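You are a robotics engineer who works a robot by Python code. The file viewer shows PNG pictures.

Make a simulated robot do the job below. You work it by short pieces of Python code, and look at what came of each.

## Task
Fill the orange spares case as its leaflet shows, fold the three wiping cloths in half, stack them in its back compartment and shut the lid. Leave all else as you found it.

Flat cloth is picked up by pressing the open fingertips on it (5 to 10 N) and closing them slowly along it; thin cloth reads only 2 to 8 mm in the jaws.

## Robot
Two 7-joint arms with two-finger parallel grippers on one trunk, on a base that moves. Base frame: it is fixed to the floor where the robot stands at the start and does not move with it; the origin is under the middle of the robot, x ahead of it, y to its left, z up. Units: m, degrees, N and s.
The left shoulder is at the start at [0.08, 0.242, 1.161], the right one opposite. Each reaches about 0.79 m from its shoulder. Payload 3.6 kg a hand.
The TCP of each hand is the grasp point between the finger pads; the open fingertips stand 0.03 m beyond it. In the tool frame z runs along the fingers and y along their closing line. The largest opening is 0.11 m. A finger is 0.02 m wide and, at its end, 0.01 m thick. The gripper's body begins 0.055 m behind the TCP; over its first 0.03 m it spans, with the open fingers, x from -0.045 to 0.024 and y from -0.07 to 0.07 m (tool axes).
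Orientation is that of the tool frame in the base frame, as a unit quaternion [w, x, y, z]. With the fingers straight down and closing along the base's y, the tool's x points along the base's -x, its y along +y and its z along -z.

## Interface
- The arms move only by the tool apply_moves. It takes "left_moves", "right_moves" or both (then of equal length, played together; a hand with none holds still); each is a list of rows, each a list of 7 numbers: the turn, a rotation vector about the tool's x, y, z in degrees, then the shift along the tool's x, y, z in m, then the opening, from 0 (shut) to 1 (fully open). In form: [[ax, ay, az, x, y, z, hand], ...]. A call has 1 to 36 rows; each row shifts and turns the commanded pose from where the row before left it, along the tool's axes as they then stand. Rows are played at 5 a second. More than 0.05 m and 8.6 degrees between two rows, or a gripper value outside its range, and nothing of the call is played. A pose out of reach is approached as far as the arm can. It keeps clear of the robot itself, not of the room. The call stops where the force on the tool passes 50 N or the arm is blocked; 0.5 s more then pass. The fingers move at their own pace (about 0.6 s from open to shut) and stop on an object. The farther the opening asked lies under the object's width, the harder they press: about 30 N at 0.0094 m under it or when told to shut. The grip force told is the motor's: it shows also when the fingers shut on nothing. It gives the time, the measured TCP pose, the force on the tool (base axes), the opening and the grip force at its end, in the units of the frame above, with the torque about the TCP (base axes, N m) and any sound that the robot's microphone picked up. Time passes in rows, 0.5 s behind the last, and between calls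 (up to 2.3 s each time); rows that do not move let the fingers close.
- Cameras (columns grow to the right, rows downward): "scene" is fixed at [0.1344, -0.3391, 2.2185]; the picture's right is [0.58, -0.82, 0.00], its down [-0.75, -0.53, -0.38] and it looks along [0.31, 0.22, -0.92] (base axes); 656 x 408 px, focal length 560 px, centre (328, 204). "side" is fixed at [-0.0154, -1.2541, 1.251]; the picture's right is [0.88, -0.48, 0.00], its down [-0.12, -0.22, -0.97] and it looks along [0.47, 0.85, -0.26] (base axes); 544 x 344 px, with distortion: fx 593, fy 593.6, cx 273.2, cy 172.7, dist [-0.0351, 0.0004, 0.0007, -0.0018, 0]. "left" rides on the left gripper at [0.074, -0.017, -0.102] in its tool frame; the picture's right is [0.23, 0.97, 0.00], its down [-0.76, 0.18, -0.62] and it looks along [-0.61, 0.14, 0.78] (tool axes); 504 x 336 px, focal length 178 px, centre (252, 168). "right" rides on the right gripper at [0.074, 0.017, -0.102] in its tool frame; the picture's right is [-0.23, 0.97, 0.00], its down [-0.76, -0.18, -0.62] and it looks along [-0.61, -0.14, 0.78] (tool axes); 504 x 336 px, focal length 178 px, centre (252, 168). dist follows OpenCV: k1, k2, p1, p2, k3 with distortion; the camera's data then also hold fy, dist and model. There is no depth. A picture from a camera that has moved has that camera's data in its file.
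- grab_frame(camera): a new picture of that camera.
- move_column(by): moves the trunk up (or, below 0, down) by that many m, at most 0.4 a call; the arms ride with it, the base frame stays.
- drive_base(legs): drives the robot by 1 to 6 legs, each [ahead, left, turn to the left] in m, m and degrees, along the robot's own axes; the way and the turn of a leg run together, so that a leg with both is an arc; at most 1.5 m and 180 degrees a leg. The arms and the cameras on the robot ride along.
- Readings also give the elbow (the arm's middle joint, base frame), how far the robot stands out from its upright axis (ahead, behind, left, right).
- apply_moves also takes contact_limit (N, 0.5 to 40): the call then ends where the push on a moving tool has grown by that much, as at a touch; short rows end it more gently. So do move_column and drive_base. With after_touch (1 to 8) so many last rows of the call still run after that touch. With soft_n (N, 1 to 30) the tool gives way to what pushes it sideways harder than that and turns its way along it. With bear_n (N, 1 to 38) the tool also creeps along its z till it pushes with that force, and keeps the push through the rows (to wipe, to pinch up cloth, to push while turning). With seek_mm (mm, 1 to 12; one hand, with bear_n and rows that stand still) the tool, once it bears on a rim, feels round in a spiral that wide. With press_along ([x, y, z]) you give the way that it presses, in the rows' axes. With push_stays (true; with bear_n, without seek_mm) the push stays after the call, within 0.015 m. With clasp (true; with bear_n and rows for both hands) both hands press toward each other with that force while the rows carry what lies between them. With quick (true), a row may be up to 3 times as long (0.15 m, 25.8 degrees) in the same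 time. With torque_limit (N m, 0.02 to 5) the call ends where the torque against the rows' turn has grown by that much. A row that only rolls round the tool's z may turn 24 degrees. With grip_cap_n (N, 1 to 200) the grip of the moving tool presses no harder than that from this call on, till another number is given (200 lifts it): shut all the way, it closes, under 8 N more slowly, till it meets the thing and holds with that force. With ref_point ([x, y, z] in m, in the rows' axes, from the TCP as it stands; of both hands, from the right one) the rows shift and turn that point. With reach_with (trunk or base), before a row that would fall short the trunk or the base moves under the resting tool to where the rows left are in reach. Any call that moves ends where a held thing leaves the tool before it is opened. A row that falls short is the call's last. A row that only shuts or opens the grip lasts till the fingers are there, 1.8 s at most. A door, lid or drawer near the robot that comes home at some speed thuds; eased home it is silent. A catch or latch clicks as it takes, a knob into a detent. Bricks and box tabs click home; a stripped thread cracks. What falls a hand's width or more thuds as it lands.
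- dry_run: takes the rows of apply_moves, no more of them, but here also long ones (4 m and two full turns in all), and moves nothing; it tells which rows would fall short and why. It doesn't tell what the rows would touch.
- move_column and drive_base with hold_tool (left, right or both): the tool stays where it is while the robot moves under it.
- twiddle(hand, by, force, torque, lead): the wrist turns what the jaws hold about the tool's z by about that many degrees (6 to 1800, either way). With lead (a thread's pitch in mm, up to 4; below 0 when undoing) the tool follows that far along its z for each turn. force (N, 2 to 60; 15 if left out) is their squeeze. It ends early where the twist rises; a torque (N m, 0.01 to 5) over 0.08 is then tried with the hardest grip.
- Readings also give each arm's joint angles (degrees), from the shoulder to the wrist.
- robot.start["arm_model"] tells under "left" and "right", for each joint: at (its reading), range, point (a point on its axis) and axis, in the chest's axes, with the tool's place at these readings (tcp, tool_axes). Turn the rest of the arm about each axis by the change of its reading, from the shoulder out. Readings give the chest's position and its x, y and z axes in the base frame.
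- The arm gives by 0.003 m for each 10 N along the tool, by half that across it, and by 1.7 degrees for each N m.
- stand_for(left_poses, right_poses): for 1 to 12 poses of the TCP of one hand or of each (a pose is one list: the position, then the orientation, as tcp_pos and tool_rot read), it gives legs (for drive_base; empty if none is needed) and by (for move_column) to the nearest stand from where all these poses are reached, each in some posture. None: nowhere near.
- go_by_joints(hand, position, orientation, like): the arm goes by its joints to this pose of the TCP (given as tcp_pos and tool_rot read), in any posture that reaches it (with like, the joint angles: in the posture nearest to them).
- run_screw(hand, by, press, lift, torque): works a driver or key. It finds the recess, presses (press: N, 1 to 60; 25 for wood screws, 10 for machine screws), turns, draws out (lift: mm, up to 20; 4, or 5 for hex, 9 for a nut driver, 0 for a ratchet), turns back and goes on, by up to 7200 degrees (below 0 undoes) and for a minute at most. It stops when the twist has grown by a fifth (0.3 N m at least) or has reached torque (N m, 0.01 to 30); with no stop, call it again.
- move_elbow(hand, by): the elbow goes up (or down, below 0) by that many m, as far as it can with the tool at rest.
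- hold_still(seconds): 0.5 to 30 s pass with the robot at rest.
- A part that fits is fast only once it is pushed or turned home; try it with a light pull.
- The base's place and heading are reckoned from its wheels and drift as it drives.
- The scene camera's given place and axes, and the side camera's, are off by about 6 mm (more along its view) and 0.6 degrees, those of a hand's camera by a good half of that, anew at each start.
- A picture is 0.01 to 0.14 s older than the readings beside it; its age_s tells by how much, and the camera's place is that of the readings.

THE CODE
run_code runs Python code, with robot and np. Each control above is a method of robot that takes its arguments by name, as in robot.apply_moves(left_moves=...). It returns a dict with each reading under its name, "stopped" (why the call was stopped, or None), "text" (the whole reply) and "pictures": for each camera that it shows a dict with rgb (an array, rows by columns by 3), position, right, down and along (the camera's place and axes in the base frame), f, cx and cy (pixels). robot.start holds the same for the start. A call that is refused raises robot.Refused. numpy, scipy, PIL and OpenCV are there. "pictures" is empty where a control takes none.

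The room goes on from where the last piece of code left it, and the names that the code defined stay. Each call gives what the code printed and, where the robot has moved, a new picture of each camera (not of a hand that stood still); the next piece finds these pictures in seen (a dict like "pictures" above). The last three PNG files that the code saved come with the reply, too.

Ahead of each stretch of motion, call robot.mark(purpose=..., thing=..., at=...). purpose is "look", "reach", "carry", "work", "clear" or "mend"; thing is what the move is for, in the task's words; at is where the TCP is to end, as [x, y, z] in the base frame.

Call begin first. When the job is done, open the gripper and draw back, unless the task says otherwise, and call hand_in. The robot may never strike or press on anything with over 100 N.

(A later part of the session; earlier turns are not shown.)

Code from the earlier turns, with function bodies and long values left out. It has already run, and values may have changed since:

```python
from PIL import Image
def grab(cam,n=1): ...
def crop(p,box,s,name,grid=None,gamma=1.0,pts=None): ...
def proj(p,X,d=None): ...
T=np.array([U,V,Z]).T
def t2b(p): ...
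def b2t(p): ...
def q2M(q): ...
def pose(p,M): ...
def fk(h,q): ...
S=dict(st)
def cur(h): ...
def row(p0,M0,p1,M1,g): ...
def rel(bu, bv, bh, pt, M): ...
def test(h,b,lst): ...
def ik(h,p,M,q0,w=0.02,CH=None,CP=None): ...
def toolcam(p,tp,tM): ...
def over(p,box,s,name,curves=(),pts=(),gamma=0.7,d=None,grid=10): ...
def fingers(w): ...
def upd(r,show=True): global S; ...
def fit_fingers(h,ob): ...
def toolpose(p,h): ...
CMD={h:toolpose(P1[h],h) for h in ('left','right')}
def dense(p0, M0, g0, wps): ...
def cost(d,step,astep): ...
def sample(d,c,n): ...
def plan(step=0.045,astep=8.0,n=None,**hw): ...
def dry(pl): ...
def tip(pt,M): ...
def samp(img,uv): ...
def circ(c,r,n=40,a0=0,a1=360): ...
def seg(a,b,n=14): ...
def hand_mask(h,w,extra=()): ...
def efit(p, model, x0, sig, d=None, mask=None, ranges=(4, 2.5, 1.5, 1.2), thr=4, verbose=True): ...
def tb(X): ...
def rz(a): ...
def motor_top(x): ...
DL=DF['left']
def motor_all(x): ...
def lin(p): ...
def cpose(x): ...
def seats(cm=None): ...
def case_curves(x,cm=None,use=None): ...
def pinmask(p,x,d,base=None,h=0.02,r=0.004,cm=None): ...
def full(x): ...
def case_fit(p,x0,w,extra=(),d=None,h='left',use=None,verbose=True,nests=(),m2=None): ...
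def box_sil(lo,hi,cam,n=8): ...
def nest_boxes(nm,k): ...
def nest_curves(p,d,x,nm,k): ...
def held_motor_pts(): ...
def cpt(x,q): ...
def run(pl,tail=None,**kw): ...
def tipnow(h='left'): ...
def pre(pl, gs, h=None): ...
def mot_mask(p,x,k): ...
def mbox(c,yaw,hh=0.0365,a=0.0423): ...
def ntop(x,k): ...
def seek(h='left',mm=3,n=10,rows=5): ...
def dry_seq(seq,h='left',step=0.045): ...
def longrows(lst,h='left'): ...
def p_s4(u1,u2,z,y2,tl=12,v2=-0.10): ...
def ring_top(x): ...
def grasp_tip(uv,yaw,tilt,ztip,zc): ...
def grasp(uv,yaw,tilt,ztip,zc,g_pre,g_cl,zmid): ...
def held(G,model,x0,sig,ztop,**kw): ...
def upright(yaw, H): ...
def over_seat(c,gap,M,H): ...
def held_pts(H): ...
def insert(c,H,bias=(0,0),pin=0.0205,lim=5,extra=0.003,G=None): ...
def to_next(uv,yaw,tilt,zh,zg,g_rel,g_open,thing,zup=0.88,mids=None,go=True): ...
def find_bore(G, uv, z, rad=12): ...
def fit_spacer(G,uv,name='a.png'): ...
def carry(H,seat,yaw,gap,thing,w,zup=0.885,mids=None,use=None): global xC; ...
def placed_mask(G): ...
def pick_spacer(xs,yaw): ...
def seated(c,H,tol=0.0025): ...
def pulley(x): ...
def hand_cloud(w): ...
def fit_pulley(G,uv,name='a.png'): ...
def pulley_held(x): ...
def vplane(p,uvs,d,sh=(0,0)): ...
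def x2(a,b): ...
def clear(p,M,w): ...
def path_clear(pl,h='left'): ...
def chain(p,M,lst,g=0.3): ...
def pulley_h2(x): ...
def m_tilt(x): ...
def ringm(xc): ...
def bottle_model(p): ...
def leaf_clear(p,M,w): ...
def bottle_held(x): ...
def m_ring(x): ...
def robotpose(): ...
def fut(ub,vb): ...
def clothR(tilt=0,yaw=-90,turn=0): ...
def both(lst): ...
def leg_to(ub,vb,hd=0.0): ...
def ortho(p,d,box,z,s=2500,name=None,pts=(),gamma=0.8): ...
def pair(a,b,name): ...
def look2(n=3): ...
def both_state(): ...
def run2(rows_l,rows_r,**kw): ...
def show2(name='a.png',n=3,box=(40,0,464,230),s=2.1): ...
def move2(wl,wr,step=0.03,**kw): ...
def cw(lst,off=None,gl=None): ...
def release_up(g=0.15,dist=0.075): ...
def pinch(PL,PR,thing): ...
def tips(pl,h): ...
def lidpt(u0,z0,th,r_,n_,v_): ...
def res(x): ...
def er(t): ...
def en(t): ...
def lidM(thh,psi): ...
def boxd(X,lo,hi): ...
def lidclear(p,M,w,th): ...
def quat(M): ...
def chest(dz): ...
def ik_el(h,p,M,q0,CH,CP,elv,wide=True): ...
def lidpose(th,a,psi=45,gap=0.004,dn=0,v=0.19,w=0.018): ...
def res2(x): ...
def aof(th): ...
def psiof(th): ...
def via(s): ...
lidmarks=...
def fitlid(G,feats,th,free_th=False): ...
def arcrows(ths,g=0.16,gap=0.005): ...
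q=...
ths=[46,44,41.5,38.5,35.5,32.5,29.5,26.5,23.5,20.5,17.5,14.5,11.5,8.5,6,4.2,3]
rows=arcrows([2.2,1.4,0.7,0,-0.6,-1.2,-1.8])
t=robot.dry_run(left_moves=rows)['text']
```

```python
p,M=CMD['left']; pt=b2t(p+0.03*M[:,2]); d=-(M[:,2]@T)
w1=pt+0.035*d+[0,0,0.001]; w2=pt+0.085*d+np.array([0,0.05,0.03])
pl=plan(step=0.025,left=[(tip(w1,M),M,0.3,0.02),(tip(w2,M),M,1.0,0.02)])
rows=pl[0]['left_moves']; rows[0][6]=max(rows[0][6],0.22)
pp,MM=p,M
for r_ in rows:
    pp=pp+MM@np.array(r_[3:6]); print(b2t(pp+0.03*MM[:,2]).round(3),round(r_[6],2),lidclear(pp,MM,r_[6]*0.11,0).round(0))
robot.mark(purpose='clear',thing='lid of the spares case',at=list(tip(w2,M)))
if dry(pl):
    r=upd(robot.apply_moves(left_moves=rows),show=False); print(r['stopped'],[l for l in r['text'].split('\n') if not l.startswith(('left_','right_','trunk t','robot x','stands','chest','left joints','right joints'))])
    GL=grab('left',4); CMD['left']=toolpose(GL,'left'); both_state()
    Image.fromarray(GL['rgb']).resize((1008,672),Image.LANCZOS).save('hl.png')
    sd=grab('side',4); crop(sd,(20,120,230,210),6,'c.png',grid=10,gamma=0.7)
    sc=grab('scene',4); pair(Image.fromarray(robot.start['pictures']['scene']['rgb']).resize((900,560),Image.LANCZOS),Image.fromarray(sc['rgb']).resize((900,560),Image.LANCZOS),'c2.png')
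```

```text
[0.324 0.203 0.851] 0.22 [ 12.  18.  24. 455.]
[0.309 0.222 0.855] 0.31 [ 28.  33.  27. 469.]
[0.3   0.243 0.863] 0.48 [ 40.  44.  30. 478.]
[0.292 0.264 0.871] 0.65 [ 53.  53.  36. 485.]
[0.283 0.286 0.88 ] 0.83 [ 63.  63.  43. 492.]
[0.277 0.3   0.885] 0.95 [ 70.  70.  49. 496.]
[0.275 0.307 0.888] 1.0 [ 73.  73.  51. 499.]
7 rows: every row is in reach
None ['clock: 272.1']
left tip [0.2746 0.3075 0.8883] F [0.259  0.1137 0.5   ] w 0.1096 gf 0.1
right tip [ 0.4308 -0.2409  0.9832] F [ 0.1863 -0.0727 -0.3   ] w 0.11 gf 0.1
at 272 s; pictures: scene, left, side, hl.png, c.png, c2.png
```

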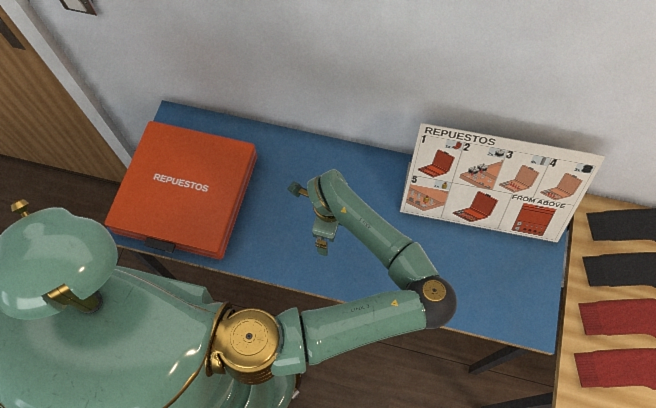

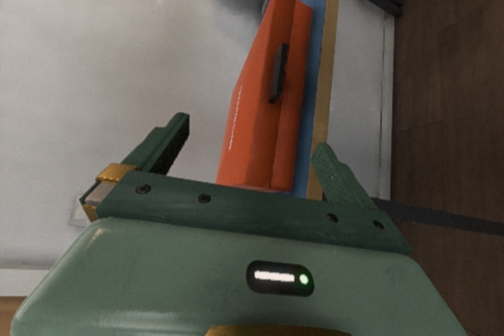

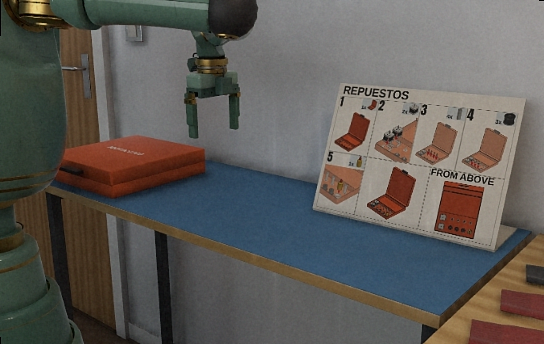

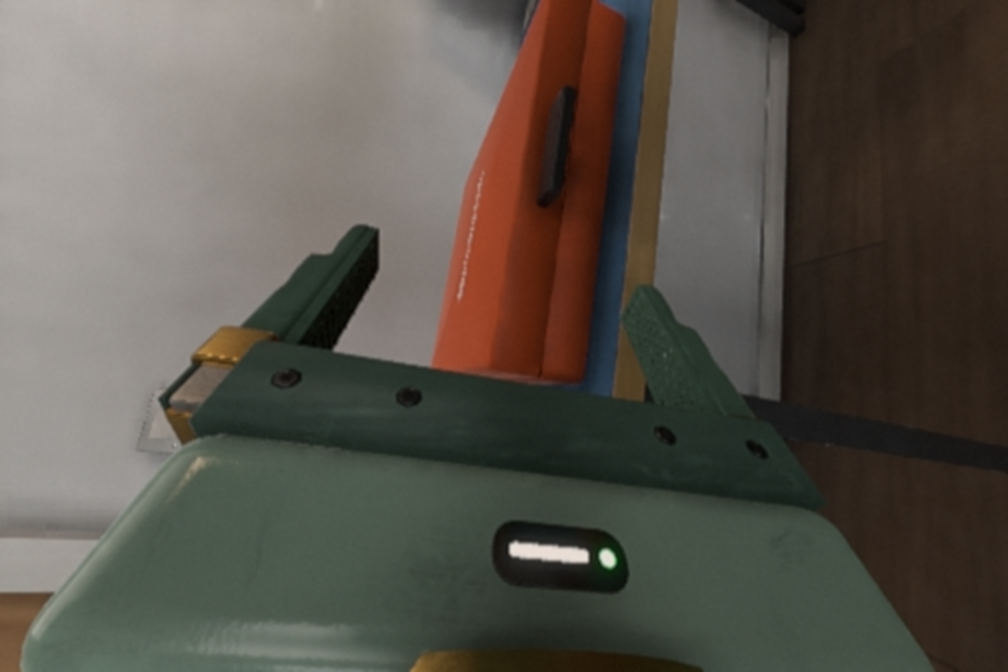

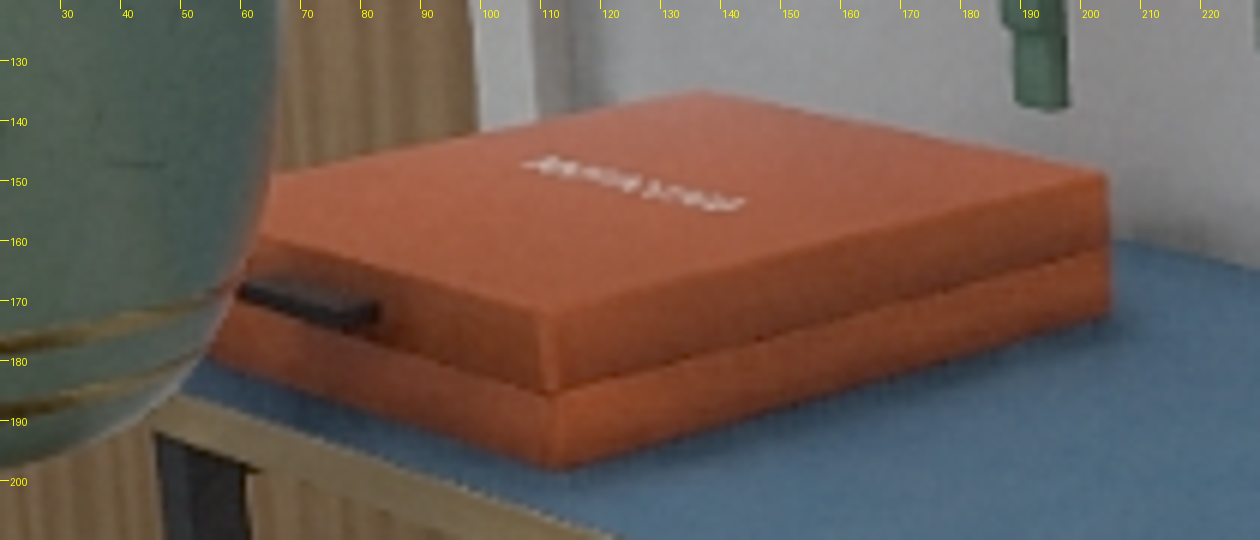

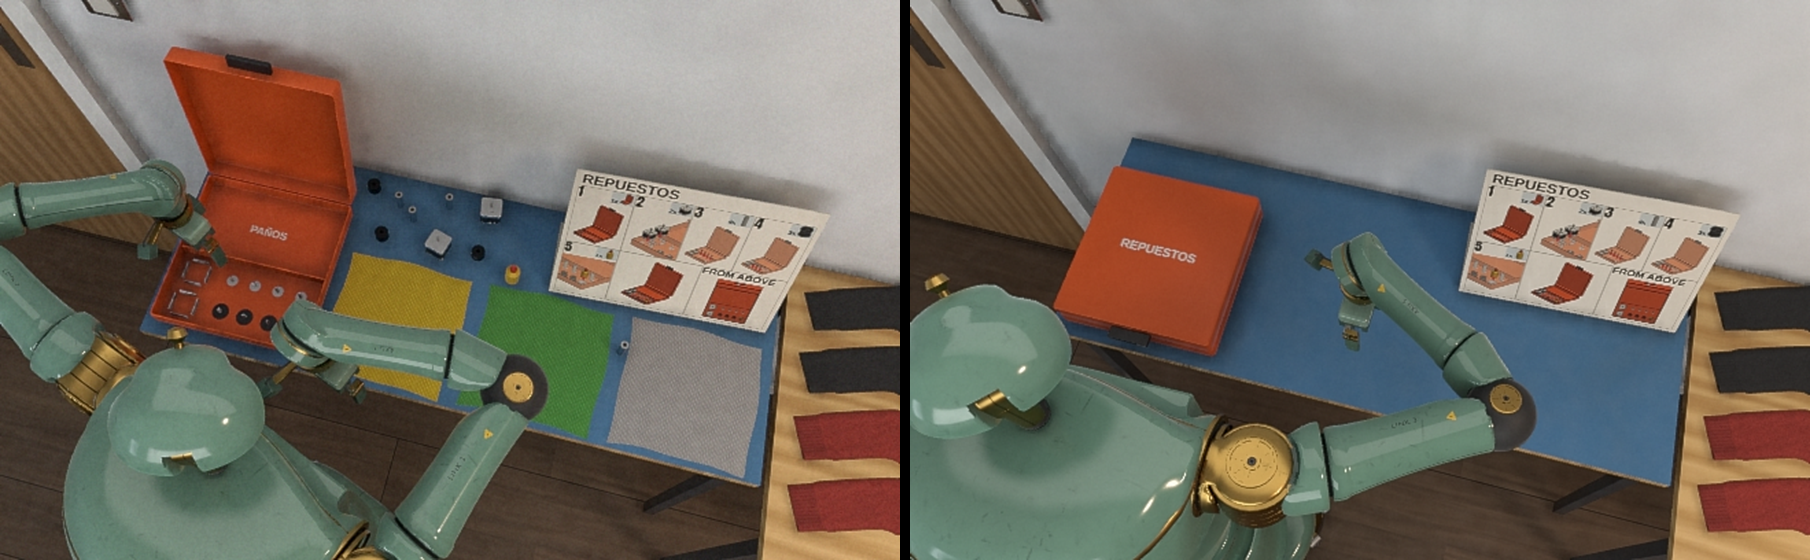

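Request:
hand_in()

```text
Handed in.
```

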